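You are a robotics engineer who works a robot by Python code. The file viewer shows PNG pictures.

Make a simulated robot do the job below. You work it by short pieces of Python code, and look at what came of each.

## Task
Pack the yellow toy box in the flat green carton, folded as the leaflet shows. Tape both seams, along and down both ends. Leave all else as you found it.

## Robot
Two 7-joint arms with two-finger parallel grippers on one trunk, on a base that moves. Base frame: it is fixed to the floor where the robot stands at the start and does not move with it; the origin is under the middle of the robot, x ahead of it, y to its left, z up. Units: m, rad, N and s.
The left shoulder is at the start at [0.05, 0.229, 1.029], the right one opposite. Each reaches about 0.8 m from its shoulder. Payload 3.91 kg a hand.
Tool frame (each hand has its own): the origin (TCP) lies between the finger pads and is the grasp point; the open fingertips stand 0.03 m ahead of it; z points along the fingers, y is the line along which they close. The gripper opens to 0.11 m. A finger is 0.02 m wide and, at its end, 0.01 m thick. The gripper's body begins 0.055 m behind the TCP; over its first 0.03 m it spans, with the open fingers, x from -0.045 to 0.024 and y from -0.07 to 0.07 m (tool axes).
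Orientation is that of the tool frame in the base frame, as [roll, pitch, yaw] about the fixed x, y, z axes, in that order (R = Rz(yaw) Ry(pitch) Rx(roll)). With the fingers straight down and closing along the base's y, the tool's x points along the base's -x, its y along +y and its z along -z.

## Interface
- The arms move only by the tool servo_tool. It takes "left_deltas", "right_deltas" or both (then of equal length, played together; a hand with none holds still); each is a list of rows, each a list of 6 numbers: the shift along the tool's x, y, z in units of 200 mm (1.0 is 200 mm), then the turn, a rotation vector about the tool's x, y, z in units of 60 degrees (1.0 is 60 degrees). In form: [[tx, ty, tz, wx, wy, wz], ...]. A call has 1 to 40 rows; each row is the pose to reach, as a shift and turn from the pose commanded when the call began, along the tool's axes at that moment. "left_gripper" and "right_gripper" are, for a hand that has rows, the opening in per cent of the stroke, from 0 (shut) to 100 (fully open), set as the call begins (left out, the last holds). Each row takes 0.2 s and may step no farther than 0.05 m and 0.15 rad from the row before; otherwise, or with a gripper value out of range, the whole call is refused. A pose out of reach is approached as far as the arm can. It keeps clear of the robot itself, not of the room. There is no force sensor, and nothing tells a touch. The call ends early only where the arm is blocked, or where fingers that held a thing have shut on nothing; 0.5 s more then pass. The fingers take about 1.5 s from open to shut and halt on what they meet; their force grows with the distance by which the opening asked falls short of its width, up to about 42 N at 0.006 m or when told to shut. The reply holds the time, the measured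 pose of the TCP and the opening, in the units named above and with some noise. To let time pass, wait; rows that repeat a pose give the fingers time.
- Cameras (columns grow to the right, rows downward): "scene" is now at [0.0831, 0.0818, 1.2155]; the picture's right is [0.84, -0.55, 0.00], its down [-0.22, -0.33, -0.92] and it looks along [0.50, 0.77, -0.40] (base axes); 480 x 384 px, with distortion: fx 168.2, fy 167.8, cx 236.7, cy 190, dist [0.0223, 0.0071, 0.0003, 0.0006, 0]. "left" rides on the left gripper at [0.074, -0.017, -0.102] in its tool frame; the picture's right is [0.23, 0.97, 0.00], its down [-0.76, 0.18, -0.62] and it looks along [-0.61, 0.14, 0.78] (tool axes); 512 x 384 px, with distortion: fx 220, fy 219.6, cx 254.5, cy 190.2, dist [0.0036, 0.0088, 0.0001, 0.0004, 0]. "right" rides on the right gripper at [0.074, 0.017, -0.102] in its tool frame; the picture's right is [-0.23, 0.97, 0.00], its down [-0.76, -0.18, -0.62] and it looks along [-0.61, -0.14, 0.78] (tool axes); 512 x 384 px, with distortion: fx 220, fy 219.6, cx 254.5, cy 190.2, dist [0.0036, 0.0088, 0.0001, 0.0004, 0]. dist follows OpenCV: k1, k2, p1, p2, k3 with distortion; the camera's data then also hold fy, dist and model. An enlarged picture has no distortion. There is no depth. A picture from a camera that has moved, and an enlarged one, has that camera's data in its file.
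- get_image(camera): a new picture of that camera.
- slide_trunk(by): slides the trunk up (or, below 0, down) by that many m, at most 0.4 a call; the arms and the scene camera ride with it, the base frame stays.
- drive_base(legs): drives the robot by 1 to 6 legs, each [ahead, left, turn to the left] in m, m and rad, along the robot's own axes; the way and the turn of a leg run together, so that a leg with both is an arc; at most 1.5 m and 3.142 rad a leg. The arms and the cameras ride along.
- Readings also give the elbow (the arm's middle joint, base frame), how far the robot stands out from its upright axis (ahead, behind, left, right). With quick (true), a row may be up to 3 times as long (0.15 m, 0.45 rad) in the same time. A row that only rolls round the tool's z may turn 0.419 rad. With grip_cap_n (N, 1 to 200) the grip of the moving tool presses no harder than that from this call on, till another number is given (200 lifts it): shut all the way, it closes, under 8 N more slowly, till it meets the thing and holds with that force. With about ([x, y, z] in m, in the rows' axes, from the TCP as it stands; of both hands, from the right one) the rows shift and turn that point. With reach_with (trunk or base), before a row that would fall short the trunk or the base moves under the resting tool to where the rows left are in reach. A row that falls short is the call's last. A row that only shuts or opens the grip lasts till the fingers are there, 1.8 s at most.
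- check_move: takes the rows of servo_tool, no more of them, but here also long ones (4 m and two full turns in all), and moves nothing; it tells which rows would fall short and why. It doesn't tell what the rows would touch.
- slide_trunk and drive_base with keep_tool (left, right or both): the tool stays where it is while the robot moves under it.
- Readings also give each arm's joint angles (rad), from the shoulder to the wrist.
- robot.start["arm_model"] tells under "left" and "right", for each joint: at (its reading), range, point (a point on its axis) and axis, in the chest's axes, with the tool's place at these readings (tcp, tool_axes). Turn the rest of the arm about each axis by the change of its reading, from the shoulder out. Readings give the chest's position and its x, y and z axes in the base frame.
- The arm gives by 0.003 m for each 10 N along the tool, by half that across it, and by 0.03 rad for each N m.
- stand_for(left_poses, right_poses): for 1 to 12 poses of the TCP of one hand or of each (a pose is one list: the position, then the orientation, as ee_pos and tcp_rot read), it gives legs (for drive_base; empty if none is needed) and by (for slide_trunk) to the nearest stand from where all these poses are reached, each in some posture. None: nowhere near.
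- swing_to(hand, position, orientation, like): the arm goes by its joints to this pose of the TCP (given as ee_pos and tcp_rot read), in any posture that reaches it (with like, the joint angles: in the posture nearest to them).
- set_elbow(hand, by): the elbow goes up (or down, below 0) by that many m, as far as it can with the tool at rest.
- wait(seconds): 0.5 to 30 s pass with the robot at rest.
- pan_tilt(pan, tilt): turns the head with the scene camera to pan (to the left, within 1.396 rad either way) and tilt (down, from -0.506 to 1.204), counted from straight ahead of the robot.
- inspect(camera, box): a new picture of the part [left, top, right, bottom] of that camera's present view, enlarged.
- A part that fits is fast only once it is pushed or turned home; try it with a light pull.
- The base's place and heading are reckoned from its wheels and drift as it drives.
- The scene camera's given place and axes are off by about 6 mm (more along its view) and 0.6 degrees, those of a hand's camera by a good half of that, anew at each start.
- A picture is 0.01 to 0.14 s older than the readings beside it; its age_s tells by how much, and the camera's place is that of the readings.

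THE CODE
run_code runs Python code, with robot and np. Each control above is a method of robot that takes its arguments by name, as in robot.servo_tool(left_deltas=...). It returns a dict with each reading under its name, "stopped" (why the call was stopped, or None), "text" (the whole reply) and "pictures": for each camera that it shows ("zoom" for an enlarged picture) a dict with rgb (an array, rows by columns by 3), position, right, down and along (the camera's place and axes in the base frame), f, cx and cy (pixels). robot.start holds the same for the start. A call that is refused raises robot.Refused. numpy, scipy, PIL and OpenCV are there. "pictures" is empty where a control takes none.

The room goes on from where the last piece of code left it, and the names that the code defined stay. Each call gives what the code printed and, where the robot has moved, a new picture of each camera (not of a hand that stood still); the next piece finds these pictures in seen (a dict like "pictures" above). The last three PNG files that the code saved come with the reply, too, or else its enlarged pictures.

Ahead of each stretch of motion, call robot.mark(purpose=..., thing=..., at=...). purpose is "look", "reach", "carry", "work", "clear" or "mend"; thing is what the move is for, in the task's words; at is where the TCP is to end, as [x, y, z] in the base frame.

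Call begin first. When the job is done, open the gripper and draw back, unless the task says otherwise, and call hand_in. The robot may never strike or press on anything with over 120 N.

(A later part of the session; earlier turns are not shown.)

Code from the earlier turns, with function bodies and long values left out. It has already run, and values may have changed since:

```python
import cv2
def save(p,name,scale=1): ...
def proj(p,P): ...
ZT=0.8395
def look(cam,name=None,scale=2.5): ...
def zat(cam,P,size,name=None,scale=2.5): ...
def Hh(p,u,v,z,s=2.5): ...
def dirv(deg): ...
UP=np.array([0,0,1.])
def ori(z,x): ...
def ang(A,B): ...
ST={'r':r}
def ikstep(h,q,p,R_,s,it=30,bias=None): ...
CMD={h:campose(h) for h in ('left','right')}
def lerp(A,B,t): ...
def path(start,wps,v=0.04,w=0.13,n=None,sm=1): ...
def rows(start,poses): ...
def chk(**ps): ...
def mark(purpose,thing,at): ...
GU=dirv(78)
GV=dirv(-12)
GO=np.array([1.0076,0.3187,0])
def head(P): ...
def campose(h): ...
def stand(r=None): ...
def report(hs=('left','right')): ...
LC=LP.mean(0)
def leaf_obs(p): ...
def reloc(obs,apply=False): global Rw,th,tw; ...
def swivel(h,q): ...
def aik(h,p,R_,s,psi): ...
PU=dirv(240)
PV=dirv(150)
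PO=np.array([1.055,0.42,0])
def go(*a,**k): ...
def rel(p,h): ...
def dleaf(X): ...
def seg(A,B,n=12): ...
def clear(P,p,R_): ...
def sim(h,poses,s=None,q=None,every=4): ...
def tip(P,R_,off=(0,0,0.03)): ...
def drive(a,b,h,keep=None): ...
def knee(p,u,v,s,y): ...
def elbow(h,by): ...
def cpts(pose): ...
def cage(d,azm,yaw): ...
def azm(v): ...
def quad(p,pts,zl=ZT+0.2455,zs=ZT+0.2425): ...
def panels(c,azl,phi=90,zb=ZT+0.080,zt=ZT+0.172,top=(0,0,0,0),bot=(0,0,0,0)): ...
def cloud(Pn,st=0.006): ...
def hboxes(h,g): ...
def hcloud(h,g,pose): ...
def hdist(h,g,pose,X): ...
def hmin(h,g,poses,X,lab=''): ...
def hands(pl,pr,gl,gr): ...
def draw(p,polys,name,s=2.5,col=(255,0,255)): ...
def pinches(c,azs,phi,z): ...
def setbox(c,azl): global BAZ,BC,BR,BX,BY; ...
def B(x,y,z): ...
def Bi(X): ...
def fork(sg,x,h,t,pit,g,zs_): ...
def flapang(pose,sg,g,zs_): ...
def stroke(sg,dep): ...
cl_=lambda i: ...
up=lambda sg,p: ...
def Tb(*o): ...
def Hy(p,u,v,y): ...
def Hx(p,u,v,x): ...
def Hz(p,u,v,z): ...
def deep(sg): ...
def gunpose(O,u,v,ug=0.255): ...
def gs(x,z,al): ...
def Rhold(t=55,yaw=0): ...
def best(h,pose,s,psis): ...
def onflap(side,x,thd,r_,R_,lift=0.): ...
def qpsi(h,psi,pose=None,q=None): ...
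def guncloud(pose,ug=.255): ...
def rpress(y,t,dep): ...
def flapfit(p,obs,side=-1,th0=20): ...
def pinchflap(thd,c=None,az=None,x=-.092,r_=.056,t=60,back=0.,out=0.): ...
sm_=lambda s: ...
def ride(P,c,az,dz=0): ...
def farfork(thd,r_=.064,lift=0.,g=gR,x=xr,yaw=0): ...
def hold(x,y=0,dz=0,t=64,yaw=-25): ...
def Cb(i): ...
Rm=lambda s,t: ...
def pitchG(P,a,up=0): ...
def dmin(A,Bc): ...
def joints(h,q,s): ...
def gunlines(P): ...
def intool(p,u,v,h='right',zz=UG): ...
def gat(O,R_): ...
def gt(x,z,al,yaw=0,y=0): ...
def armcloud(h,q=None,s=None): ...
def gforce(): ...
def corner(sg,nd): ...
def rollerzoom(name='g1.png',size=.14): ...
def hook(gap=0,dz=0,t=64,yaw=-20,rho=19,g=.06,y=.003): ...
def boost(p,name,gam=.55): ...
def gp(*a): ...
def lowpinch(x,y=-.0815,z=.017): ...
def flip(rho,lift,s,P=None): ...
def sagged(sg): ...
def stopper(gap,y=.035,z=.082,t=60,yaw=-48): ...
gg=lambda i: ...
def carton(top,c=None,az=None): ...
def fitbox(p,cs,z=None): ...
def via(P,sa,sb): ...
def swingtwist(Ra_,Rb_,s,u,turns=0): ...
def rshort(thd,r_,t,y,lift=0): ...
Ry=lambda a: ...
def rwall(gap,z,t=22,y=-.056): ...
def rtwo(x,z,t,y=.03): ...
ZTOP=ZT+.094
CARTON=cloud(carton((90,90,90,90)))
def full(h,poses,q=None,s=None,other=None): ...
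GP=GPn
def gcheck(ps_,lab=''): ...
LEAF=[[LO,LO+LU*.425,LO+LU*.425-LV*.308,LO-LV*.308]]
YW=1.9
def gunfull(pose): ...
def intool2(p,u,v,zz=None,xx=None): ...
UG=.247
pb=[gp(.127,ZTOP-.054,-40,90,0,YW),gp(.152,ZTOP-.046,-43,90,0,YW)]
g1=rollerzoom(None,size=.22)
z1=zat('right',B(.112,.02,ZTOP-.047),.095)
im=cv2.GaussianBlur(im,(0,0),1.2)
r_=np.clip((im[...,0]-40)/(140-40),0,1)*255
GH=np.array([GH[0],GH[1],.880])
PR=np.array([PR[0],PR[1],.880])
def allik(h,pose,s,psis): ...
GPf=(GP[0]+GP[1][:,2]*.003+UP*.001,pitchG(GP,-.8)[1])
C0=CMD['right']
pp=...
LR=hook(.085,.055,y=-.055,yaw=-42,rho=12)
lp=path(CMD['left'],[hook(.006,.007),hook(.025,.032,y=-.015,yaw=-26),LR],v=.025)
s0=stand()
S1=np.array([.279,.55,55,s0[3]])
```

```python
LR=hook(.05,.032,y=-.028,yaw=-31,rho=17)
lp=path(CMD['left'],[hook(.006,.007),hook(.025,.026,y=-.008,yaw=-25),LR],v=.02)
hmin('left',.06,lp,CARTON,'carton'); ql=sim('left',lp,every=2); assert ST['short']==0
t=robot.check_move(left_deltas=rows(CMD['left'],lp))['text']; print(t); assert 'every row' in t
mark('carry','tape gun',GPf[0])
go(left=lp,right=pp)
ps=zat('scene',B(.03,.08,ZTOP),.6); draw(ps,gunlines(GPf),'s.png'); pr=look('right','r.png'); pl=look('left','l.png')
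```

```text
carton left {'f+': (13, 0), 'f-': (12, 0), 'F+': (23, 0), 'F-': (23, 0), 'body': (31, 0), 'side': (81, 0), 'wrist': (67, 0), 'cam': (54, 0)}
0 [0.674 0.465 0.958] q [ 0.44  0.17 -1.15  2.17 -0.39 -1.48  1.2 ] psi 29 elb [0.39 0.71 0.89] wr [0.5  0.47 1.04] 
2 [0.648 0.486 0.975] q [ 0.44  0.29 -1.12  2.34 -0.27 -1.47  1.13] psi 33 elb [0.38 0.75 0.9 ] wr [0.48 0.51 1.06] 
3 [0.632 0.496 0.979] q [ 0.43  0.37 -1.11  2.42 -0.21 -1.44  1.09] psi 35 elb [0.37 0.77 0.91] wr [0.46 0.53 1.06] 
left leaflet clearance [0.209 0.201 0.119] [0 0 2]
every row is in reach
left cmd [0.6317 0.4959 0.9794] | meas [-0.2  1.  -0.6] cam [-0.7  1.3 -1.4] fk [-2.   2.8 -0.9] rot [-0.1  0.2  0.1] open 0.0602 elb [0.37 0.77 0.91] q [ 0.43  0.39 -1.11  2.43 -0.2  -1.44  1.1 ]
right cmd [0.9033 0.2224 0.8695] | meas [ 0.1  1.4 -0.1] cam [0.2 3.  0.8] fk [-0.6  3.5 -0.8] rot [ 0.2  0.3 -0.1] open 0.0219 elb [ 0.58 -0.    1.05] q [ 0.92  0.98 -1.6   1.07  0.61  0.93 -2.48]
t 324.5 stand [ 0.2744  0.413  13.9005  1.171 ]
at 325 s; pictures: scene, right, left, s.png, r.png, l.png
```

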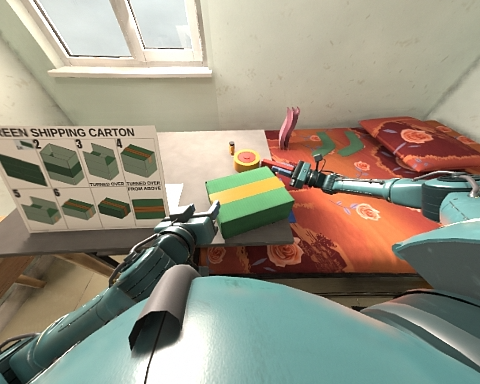

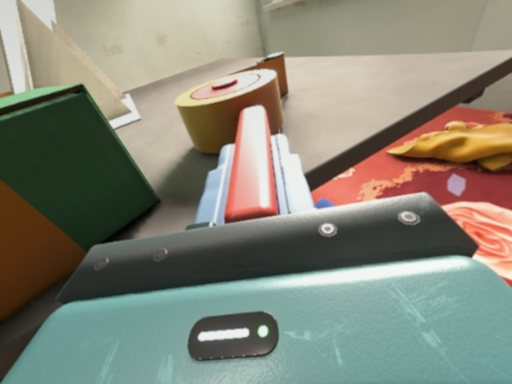

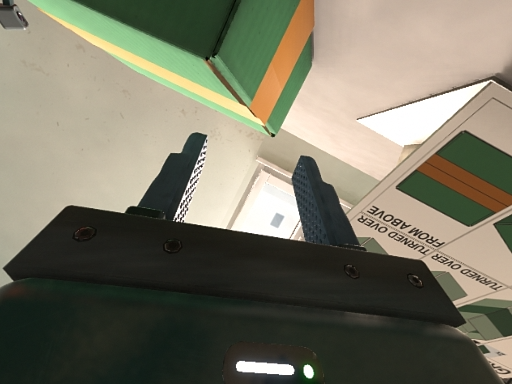

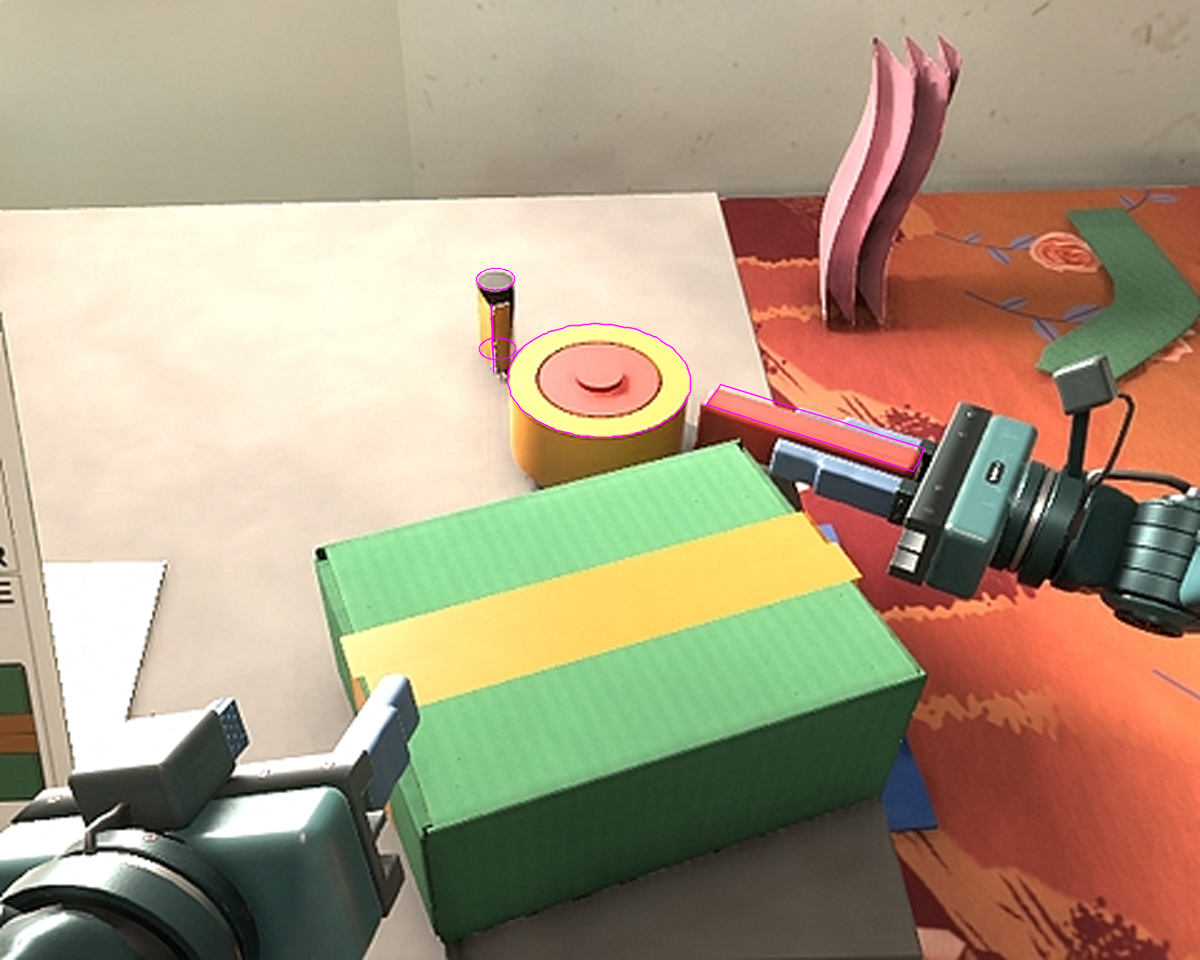

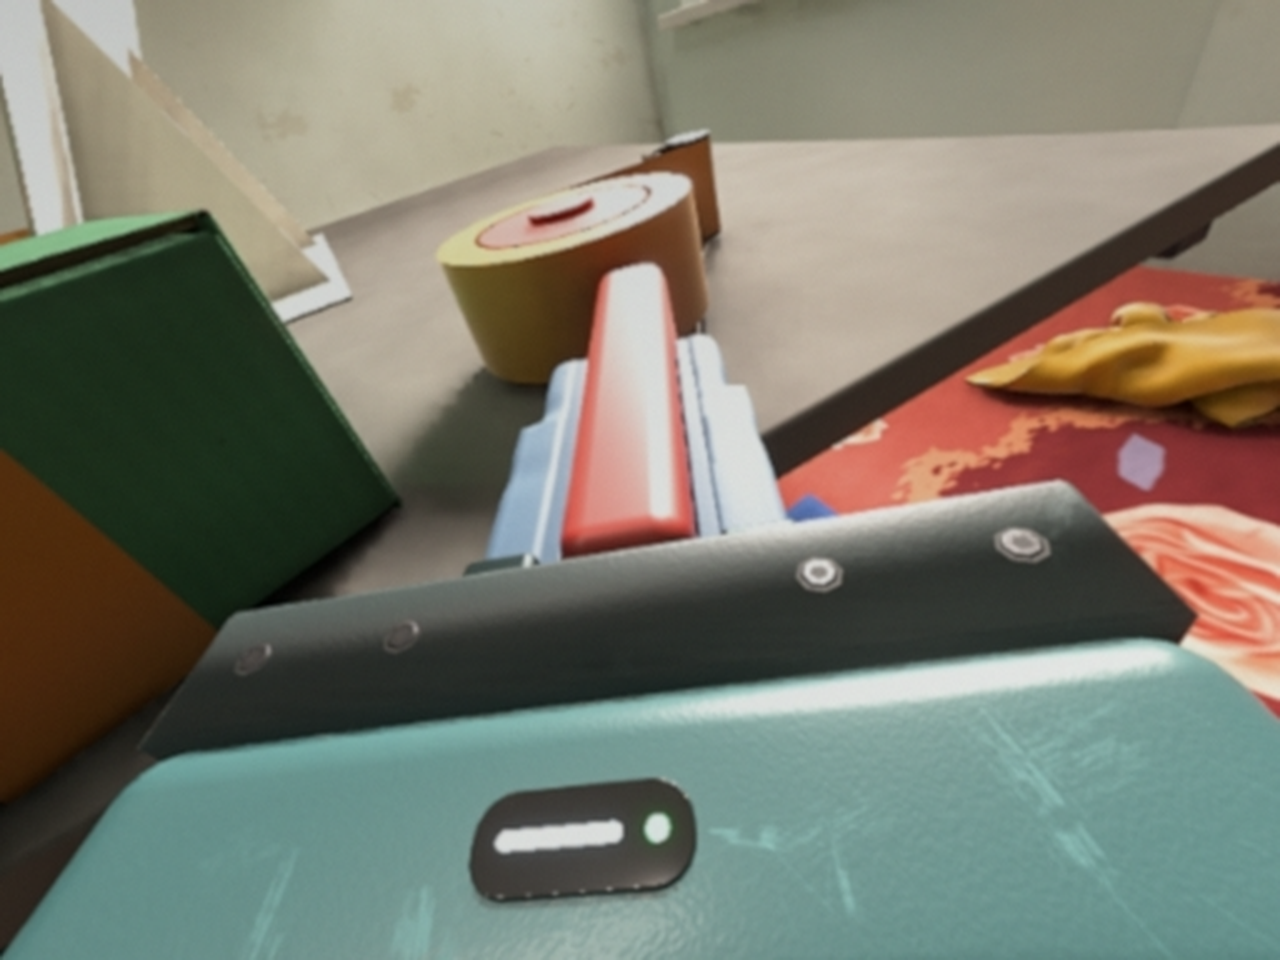

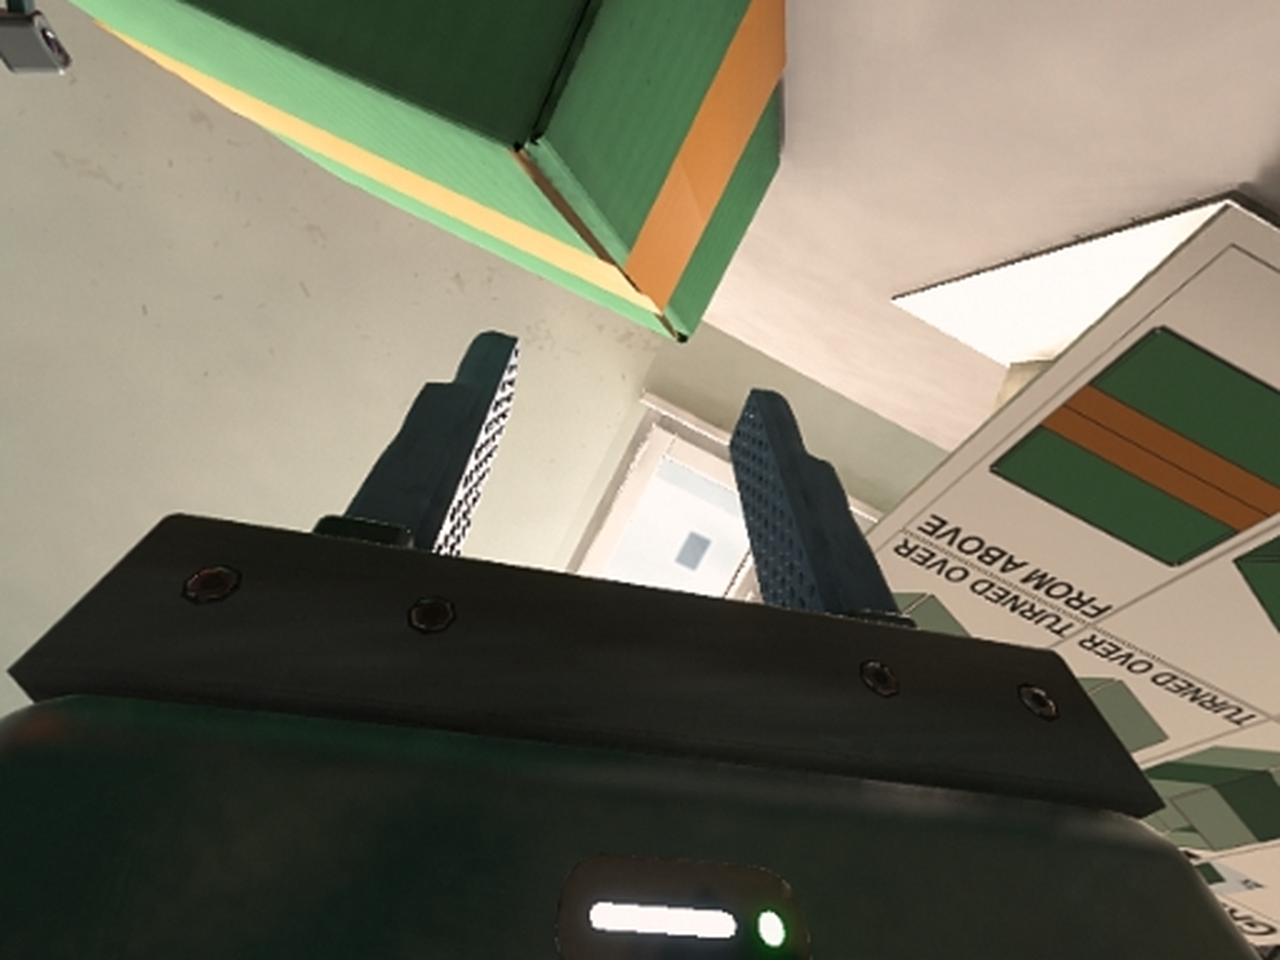

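```python
PO2=GPf[0]-PU*UG-PV*.032; PO2[2]=0; PO2=PO2+[0,.001,0]; print(PO2)
def over(u,z,t): return PO2+u*PU+.032*PV+UP*z, pitchG(GP,t)[1]
TG=over(.193,.880,90); print(ang(TG[1],ori(-UP,-PU)))
pg_=[GPf]+path(GPf,[over(.251,.883,12),over(.244,.895,45),over(.215,.893,78),TG])
GC=np.vstack([gunfull(GPf)]+[[PO2+u*PU+v*PV+UP*z for u in np.linspace(.168,.293,26) for v in (.021,.032,.043) for z in (.8505,.8865)]])
hmin('right',.046,pg_,GC,'gun'); hmin('right',.046,pg_,CARTON,'carton'); print(len(pg_),[round(hcloud('right',.046,p)[hcloud('right',.046,p)[:,1]>.235][:,2].min()-ZT,3) for p in pg_])
q=sim('right',pg_,every=4); chk(right=pg_)
s0=stand(); S1=np.array([.273,.555,57,s0[3]]); TL=(TG[0]+UP*.035+[.008,0,0],TG[1])
for f in np.linspace(0,1,9):
    s=s0+(S1-s0)*f; q,e,P=ikstep('right',q,*TL,s); X=hcloud('left',.06,via(LR,s0,s))
    print(s.round(2),q.round(2),round(e,4),round(swivel('right',q)),P[3].round(2),'| left leaf',dleaf(X).min().round(3),'carton',round(dmin(X,CARTON),3))
TH=(GH,ori(-UP,-GU))
def gun_top(P,z0=.880):
    u=-P[1][:,0]; w=-P[1][:,2]; v=np.cross(u,w); O=P[0]-.193*u-.032*v-(z0-.8685)*w; return gunpose(O,u,v,UG)
Rz_=lambda a:ori(-UP,-dirv(a))
ph_=path(TL,[(np.array([.995,.335,.92]),Rz_(200)),(np.array([1.02,.42,.92]),Rz_(140)),(GH+UP*.028-[.008,.004,0],Rz_(84)),(GH+UP*.008,TH[1])],w=.145)+[(GH+UP*.0005,TH[1])]
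G_=[gunfull(gun_top(p)) for p in ph_]
print(len(ph_),'carton',min(dmin(g,CARTON) for g in G_),'leaf',min(dleaf(g).min() for g in G_),'amax',max(g[:,0].max() for g in G_),'b',min(g[:,1].min() for g in G_),max(g[:,1].max() for g in G_))
sim('right',ph_,s=S1,q=q,every=4)
print(Hh(ps,400,199,ZT),Hh(ps,718,194,ZT))
```

```text
[1.0545 0.4213 0.    ]
2.677359142771485e-16
gun right {'f+': (11, 13), 'f-': (8, 13), 'F+': (11, 13), 'F-': (3, 13), 'body': (7, 0), 'side': (30, 0), 'wrist': (52, 0), 'cam': (54, 0)}
carton right {'f+': (107, 9), 'f-': (51, 9), 'F+': (107, 12), 'F-': (46, 12), 'body': (24, 13), 'side': (67, 13), 'wrist': (67, 13), 'cam': (100, 10)}
14 [np.float64(0.019), np.float64(0.024), np.float64(0.026), np.float64(0.027), np.float64(0.026), np.float64(0.026), np.float64(0.026), np.float64(0.026), np.float64(0.025), np.float64(0.023), np.float64(0.022), np.float64(0.021), np.float64(0.017), np.float64(0.01)]
0 [0.903 0.222 0.87 ] q [ 0.92  0.98 -1.6   1.06  0.6   0.95 -2.47] psi 111 elb [ 0.58 -0.    1.06] wr [0.81 0.06 0.87] 
4 [0.903 0.223 0.889] q [ 1.41  1.12 -2.    1.37  0.12  0.49 -1.92] psi 115 elb [ 0.59 -0.02  1.14] wr [0.82 0.08 0.98] 
8 [0.909 0.234 0.894] q [ 1.9   0.85 -2.55  1.38 -0.46  0.48 -1.07] psi 132 elb [0.63 0.03 1.22] wr [0.85 0.14 1.05] 
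12 [0.924 0.259 0.887] q [ 1.83  0.5  -2.56  1.08 -0.77  0.9  -0.62] psi 140 elb [0.68 0.13 1.23] wr [0.91 0.24 1.08] 
13 [0.93 0.27 0.88] q [ 1.76  0.38 -2.57  0.91 -0.76  1.04 -0.61] psi 143 elb [0.68 0.17 1.21] wr [0.93 0.27 1.07] 
right leaflet clearance [0.412 0.315 0.305] [13 13 13]
right every row is in reach
[ 0.27  0.41 13.9   1.17] [ 1.82  0.38 -2.56  0.89 -0.75  1.11 -0.62] 0.0 142 [0.68 0.17 1.23] | left leaf 0.104 carton 0.033
[ 0.27  0.43 19.29  1.17] [ 1.89  0.59 -2.56  1.06 -0.86  1.07 -0.57] 0.0 138 [0.69 0.16 1.24] | left leaf 0.077 carton 0.056
[ 0.27  0.45 24.68  1.17] [ 1.96  0.81 -2.56  1.19 -1.    1.07 -0.53] 0.0 132 [0.7  0.15 1.24] | left leaf 0.084 carton 0.101
[ 0.27  0.47 30.06  1.17] [ 2.04  1.05 -2.56  1.29 -1.15  1.11 -0.49] 0.0 124 [0.7  0.14 1.23] | left leaf 0.098 carton 0.151
[ 0.27  0.48 35.45  1.17] [ 2.16  1.3  -2.56  1.36 -1.32  1.2  -0.48] 0.0 114 [0.69 0.14 1.21] | left leaf 0.111 carton 0.202
[ 0.27  0.5  40.84  1.17] [ 2.37  1.59 -2.56  1.41 -1.56  1.38 -0.51] 0.0 98 [0.68 0.14 1.16] | left leaf 0.126 carton 0.245
[ 0.27  0.52 46.23  1.17] [ 2.47  1.9  -2.35  1.43 -1.84  1.63 -0.61] 0.0 76 [0.66 0.16 1.09] | left leaf 0.144 carton 0.287
[ 0.27  0.54 51.61  1.17] [ 2.4   2.08 -2.1   1.42 -1.97  1.73 -0.73] 0.0 67 [0.65 0.19 1.06] | left leaf 0.165 carton 0.324
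[ 0.27  0.56 57.    1.17] [ 2.31  2.21 -1.89  1.39 -2.04  1.78 -0.85] 0.0 62 [0.65 0.23 1.05] | left leaf 0.187 carton 0.36
21 carton 0.04318455402225369 leaf 0.2367438169375262 amax 1.2090770324689053 b 0.19620745752736793 0.6028873967092997
0 [0.95  0.283 0.916] q [ 2.36  2.17 -1.93  1.36 -2.05  1.78 -0.69] psi 61 elb [0.66 0.24 1.05] wr [0.95 0.28 1.11] 
4 [0.993 0.335 0.92 ] q [ 2.56  2.01 -2.17  1.22 -2.04  1.75 -0.06] psi 62 elb [0.7  0.27 1.07] wr [0.99 0.34 1.11] 
8 [1.009 0.382 0.92 ] q [ 2.74  1.95 -2.39  1.19 -2.02  1.73  0.59] psi 64 elb [0.72 0.29 1.07] wr [1.01 0.38 1.11] 
12 [1.025 0.427 0.919] q [ 2.44  1.66 -2.55  1.12 -1.58  1.44  1.28] psi 93 elb [0.75 0.31 1.15] wr [1.03 0.43 1.11] 
16 [1.054 0.472 0.912] q [ 2.06  1.36 -2.57  0.9  -1.15  1.24  1.78] psi 119 elb [0.79 0.37 1.19] wr [1.05 0.47 1.1 ] 
20 [1.079 0.501 0.88 ] q [ 1.67  1.14 -2.5   0.58 -0.81  1.19  2.04] psi 137 elb [0.8  0.44 1.17] wr [1.08 0.5  1.07] 
right leaflet clearance [0.121 0.123 0.235] [20 20 17]
[1.2714 0.4977 0.8395] [1.2662 0.2371 0.8395]
at 325 s; pictures: scene
```

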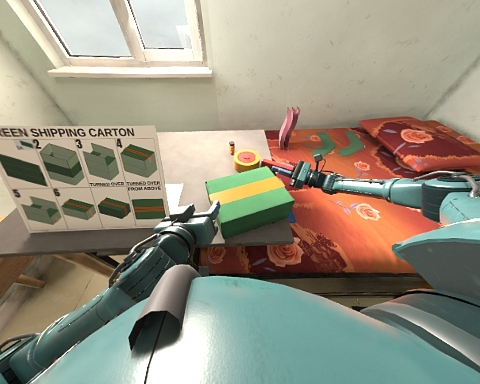

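```python
mark('reach','tape gun',TG[0])
go(right=[GPf]+pg_,rg=.046); print('psi',swivel('right',ST['r']['right_joint angles']))
ps=zat('scene',B(.06,.12,ZTOP),.55); draw(ps,gunlines(gun_top(TG)),'s.png'); pr=look('right'); draw(pr,gunlines(gun_top(TG)),'r.png')
```

```text
right cmd [0.9303 0.2701 0.88  ] | meas [0.6 0.4 0.4] cam [ 1.  -0.8  0.9] fk [-0.9  1.5  0.6] rot [-0.1  0.2 -0. ] open 0.0457 elb [0.69 0.16 1.2 ] q [ 1.74  0.42 -2.46  0.91 -0.88  1.08 -0.56]
t 328.4 stand [ 0.2745  0.4131 13.9005  1.1705]
psi 136.63003281181273
at 328 s; pictures: scene, right, s.png, r.png
```

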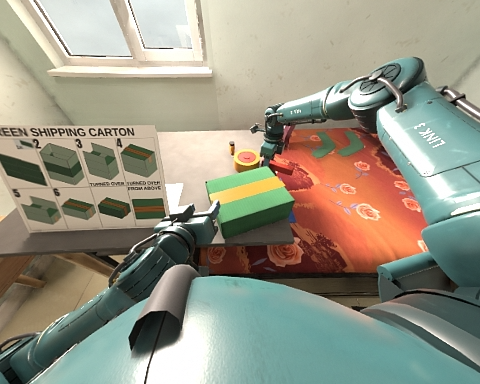

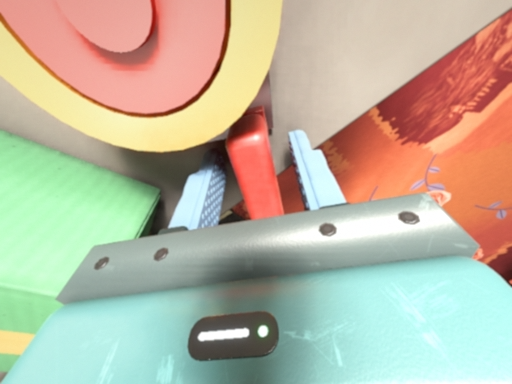

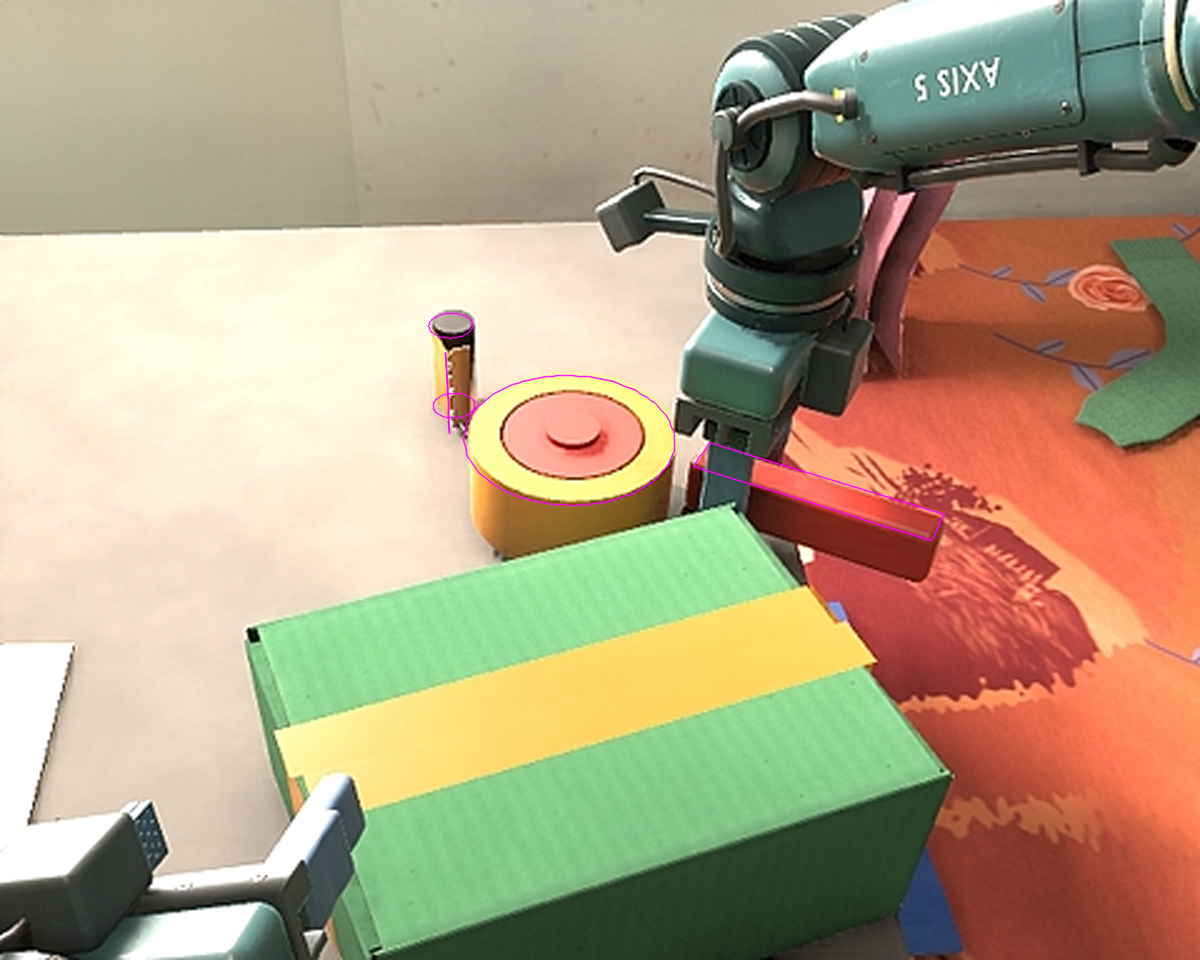

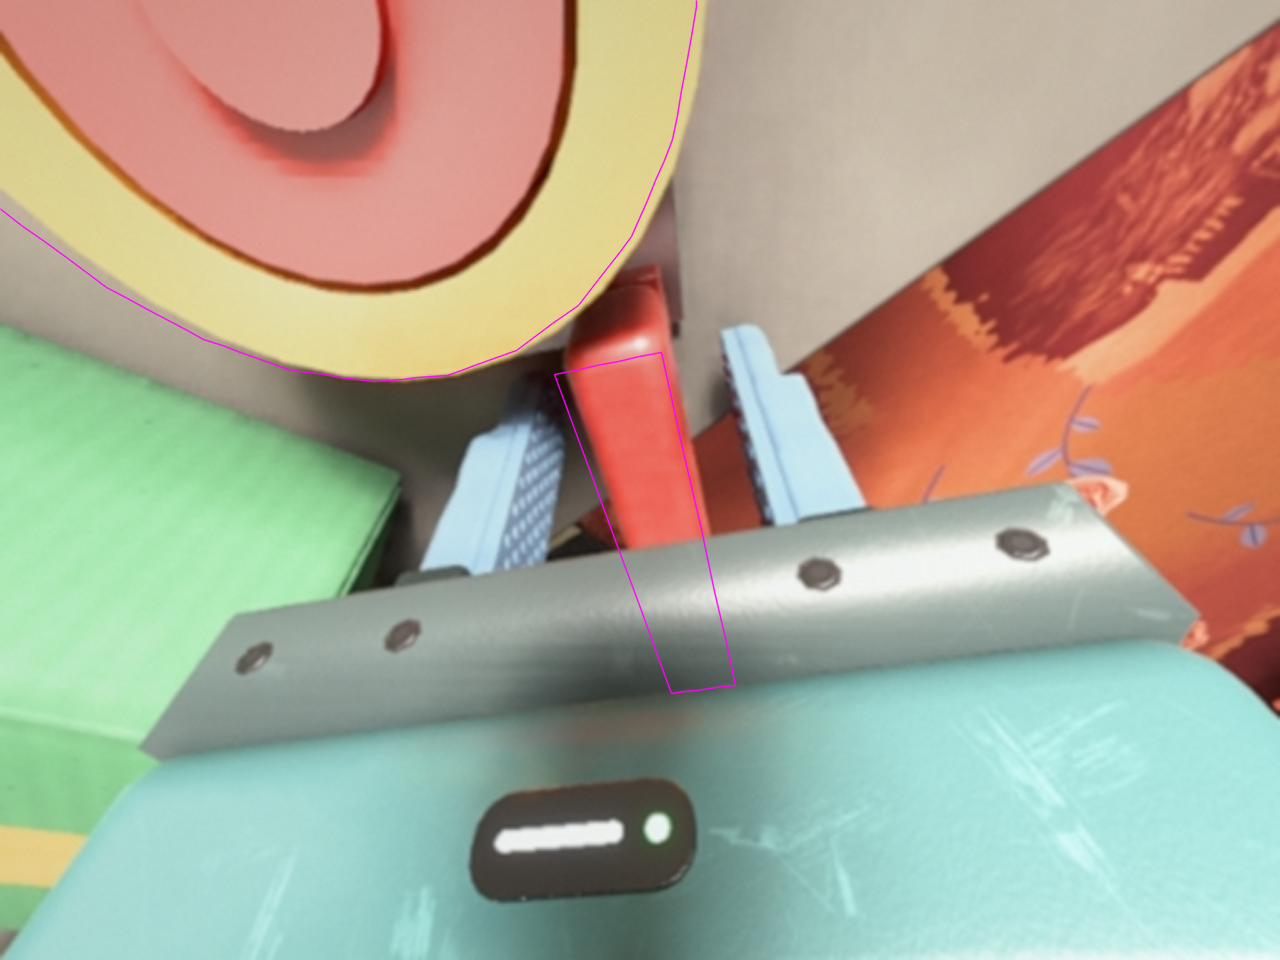

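```python
for psi in (137,120,112,105,98,90):
    q,z=qpsi('right',psi); q,e,P=ikstep('right',q,*TL,s0); o=[]; qs=[q]
    for f in np.linspace(0,1,41):
        s=s0+(S1-s0)*f; q,e,P=ikstep('right',q,*TL,s); o.append((e,P[3][2],dmin(armcloud('right',q,s),CARTON))); qs.append(q)
    qm=q.copy()
    for p in ph_: q,e,P=ikstep('right',q,*p,S1); o.append((e,P[3][2],dmin(armcloud('right',q,S1),CARTON))); qs.append(q)
    o=np.array(o); qs=np.array(qs); print(psi,round(z,3),'err',o[:,0].max().round(4),'elbow z min',o[:,1].min().round(3),'carton',o[:,2].min().round(3),'q mid',qm.round(2),'end',q.round(2),'q3 min',qs[:,2].min().round(2),'travel',np.abs(np.diff(qs,axis=0)).sum(0).round(1))
```

```text
137 1.203 err 0.0002 elbow z min 1.068 carton 0.14 q mid [ 2.21  2.19 -1.89  1.39 -1.96  1.72 -0.82] end [ 1.67  1.14 -2.5   0.58 -0.81  1.19  2.04] q3 min -2.57 travel [2.2 2.8 1.6 1.4 2.3 1.3 3.3]
120 1.177 err 0.0002 elbow z min 1.095 carton 0.165 q mid [ 2.04  2.16 -1.87  1.39 -1.84  1.62 -0.79] end [ 1.67  1.14 -2.49  0.58 -0.81  1.19  2.05] q3 min -2.55 travel [1.4 2.7 1.4 1.4 1.7 0.9 3.2]
112 1.162 err 0.0002 elbow z min 1.125 carton 0.182 q mid [ 1.85  2.13 -1.84  1.39 -1.71  1.51 -0.76] end [ 1.57  1.18 -2.21  0.58 -1.02  1.24  2.08] q3 min -2.22 travel [0.8 2.5 0.8 1.4 1.1 0.6 3.3]
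105 1.149 err 0.0002 elbow z min 1.151 carton 0.188 q mid [ 1.68  2.1  -1.81  1.39 -1.6   1.42 -0.76] end [ 1.47  1.2  -1.98  0.58 -1.16  1.27  2.1 ] q3 min -1.98 travel [0.4 2.5 0.3 1.4 0.6 0.3 3.3]
98 1.135 err 0.0002 elbow z min 1.142 carton 0.192 q mid [ 1.51  2.08 -1.77  1.39 -1.49  1.33 -0.76] end [ 1.37  1.21 -1.75  0.58 -1.3   1.31  2.12] q3 min -1.77 travel [0.2 2.4 0.1 1.4 0.3 0.2 3.3]
90 1.119 err 0.0002 elbow z min 1.132 carton 0.19 q mid [ 1.31  2.07 -1.71  1.39 -1.37  1.23 -0.77] end [ 1.25  1.21 -1.49  0.58 -1.44  1.36  2.13] q3 min -1.71 travel [0.3 2.4 0.4 1.4 0.4 0.5 3.3]
at 328 s; pictures: none, as the robot has not moved
```

```python
go(right=[TG],rg=0)
mark('carry','tape gun',GH)
go(right=[lerp(TG,TL,.4),TL])
ps=zat('scene',B(.06,.15,ZTOP),.5); draw(ps,gunlines(gun_top(TL)),'s.png'); pr=look('right'); draw(rel(pr,'right'),gunlines(gun_top(TL)),'r.png')
```

```text
right cmd [0.9303 0.2701 0.88  ] | meas [-0.1  1.7  0.4] cam [ 1.3 -0.3  0.5] fk [-0.7  2.6  0.3] rot [-0.2 -0.  -0.1] open 0.0219 elb [0.68 0.16 1.2 ] q [ 1.74  0.42 -2.46  0.91 -0.88  1.07 -0.56]
t 329.2 stand [ 0.2745  0.4131 13.9005  1.1705]
right cmd [0.9383 0.2701 0.915 ] | meas [ 1.3  1.7 -0.2] cam [ 0.6  1.5 -0.7] fk [-0.8  3.4 -0.5] rot [-0.6  0.2 -0.1] open 0.0219 elb [0.69 0.15 1.21] q [ 1.74  0.44 -2.31  0.88 -1.    1.2  -0.54]
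t 330.1 stand [ 0.2744  0.413  13.9005  1.1712]
at 330 s; pictures: scene, right, s.png, r.png
```

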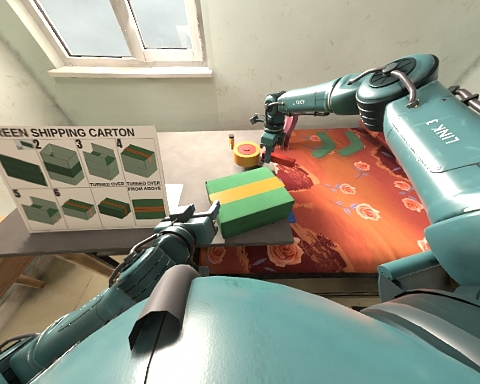

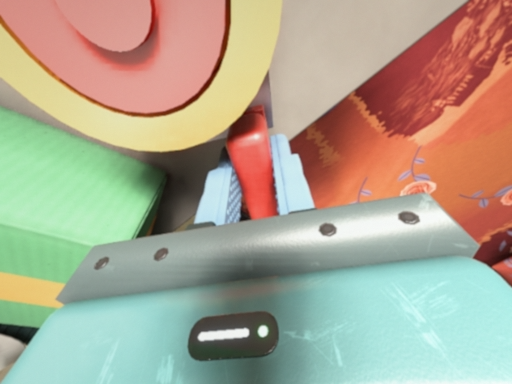

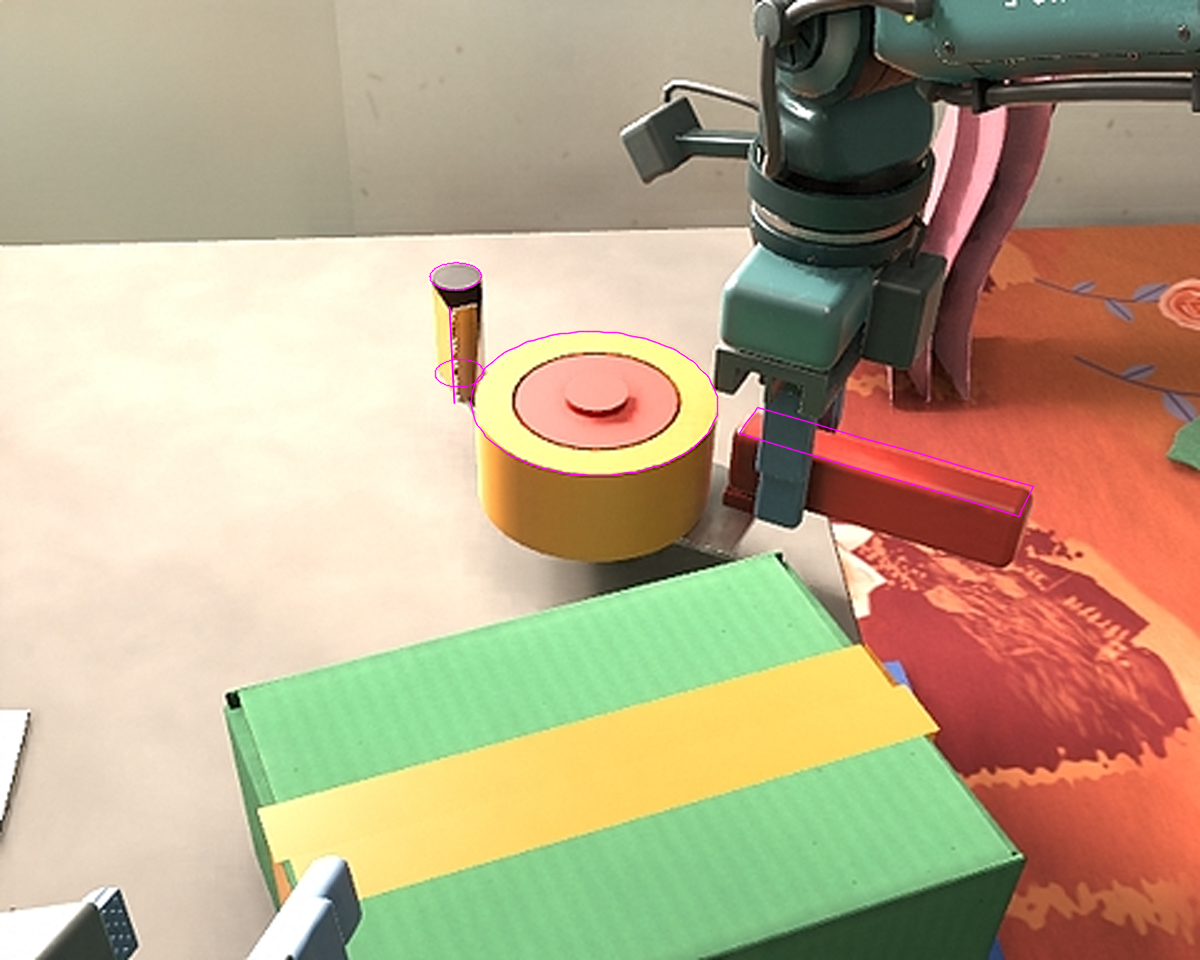

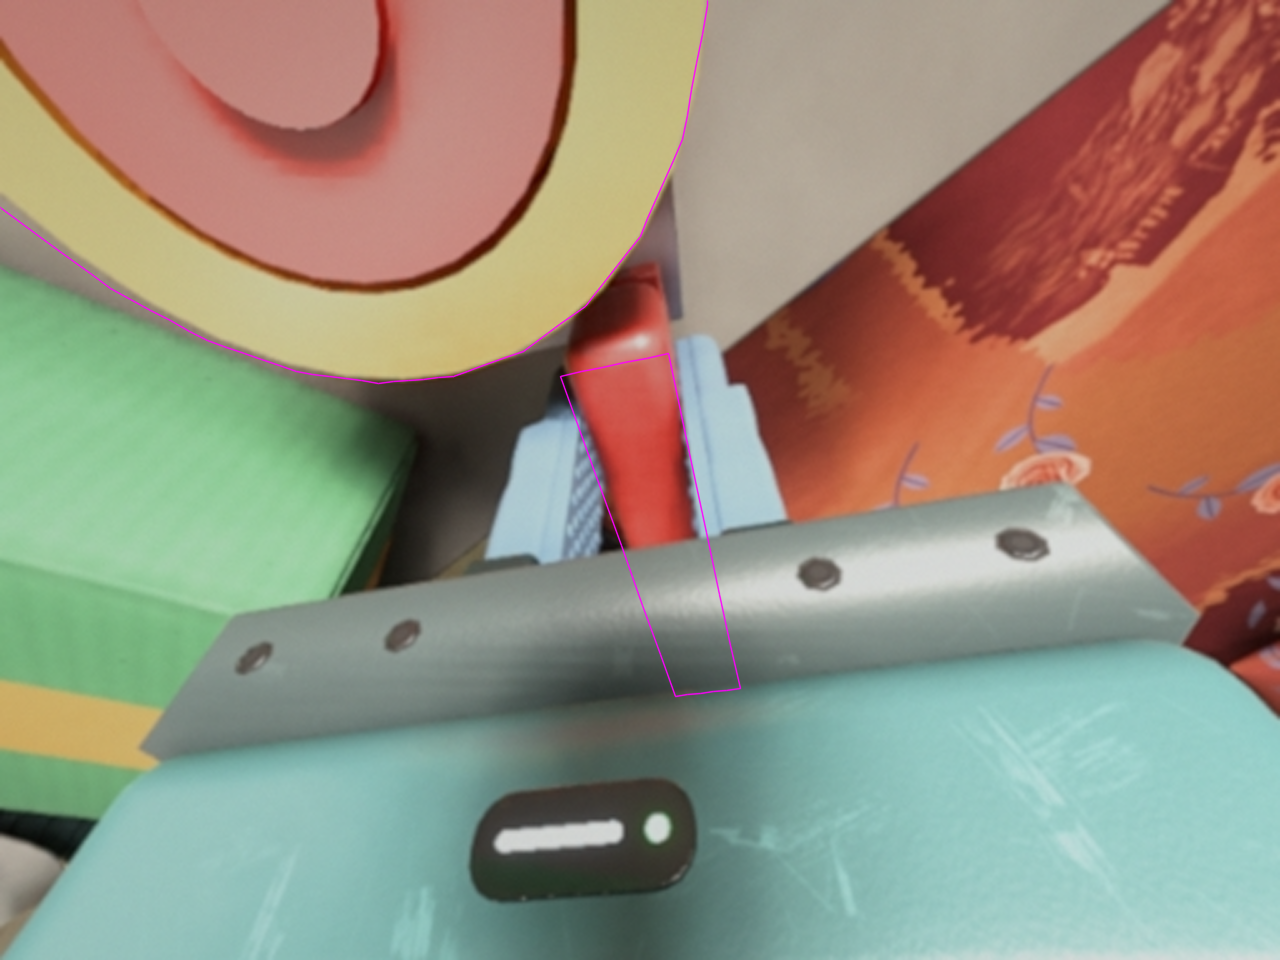

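```python
mark('carry','tape gun',GH)
drive(S1[0],S1[1],S1[2],keep='right')
head([.85,.5,ZT+.05]); report(); print('psi',swivel('right',ST['r']['right_joint angles']))
pz=zat('scene',LC+[0,0,-.02],0.7,'leaf.png'); ob=leaf_obs(pz); print(len(ob))
if len(ob)>10: reloc(ob)
ps=look('scene'); draw(ps,carton((90,90,90,90))[[0,1,7,9]].tolist()+LEAF+gunlines(gun_top(TH)),'s.png'); pr=look('right'); draw(pr,carton((90,90,90,90))[[6,7]].tolist(),'r.png')
```

```text
drive None [] [ 0.2705  0.555  57.5026  1.171 ]
left cmd [0.4707 0.8618 0.9789] | meas [-0.3  0.2  0.4] cam [ 0.3 -0.2 -0.5] fk [-2.8  1.   0.8] rot [-0.  -0.1  0.1] open 0.0602 elb [0.09 0.89 0.91] q [ 0.44  0.39 -1.11  2.43 -0.2  -1.44  1.1 ]
right cmd [0.9392 0.2775 0.9146] | meas [ 0.6  0.  -0.1] cam [-0.4 -0.8  0.8] fk [-0.6  2.   1.2] rot [ 0.   0.  -0.1] open 0.0219 elb [0.65 0.22 1.06] q [ 2.23  2.19 -1.89  1.4  -1.97  1.73 -0.82]
t 338.4 stand [ 0.2705  0.555  57.6172  1.171 ]
psi 66.31551612709904
339
reloc n 339 shift mm [ 0.2 -0.3] deg -0.06 median mrad 0.68
at 338 s; pictures: scene, right, left, leaf.png, s.png, r.png
```

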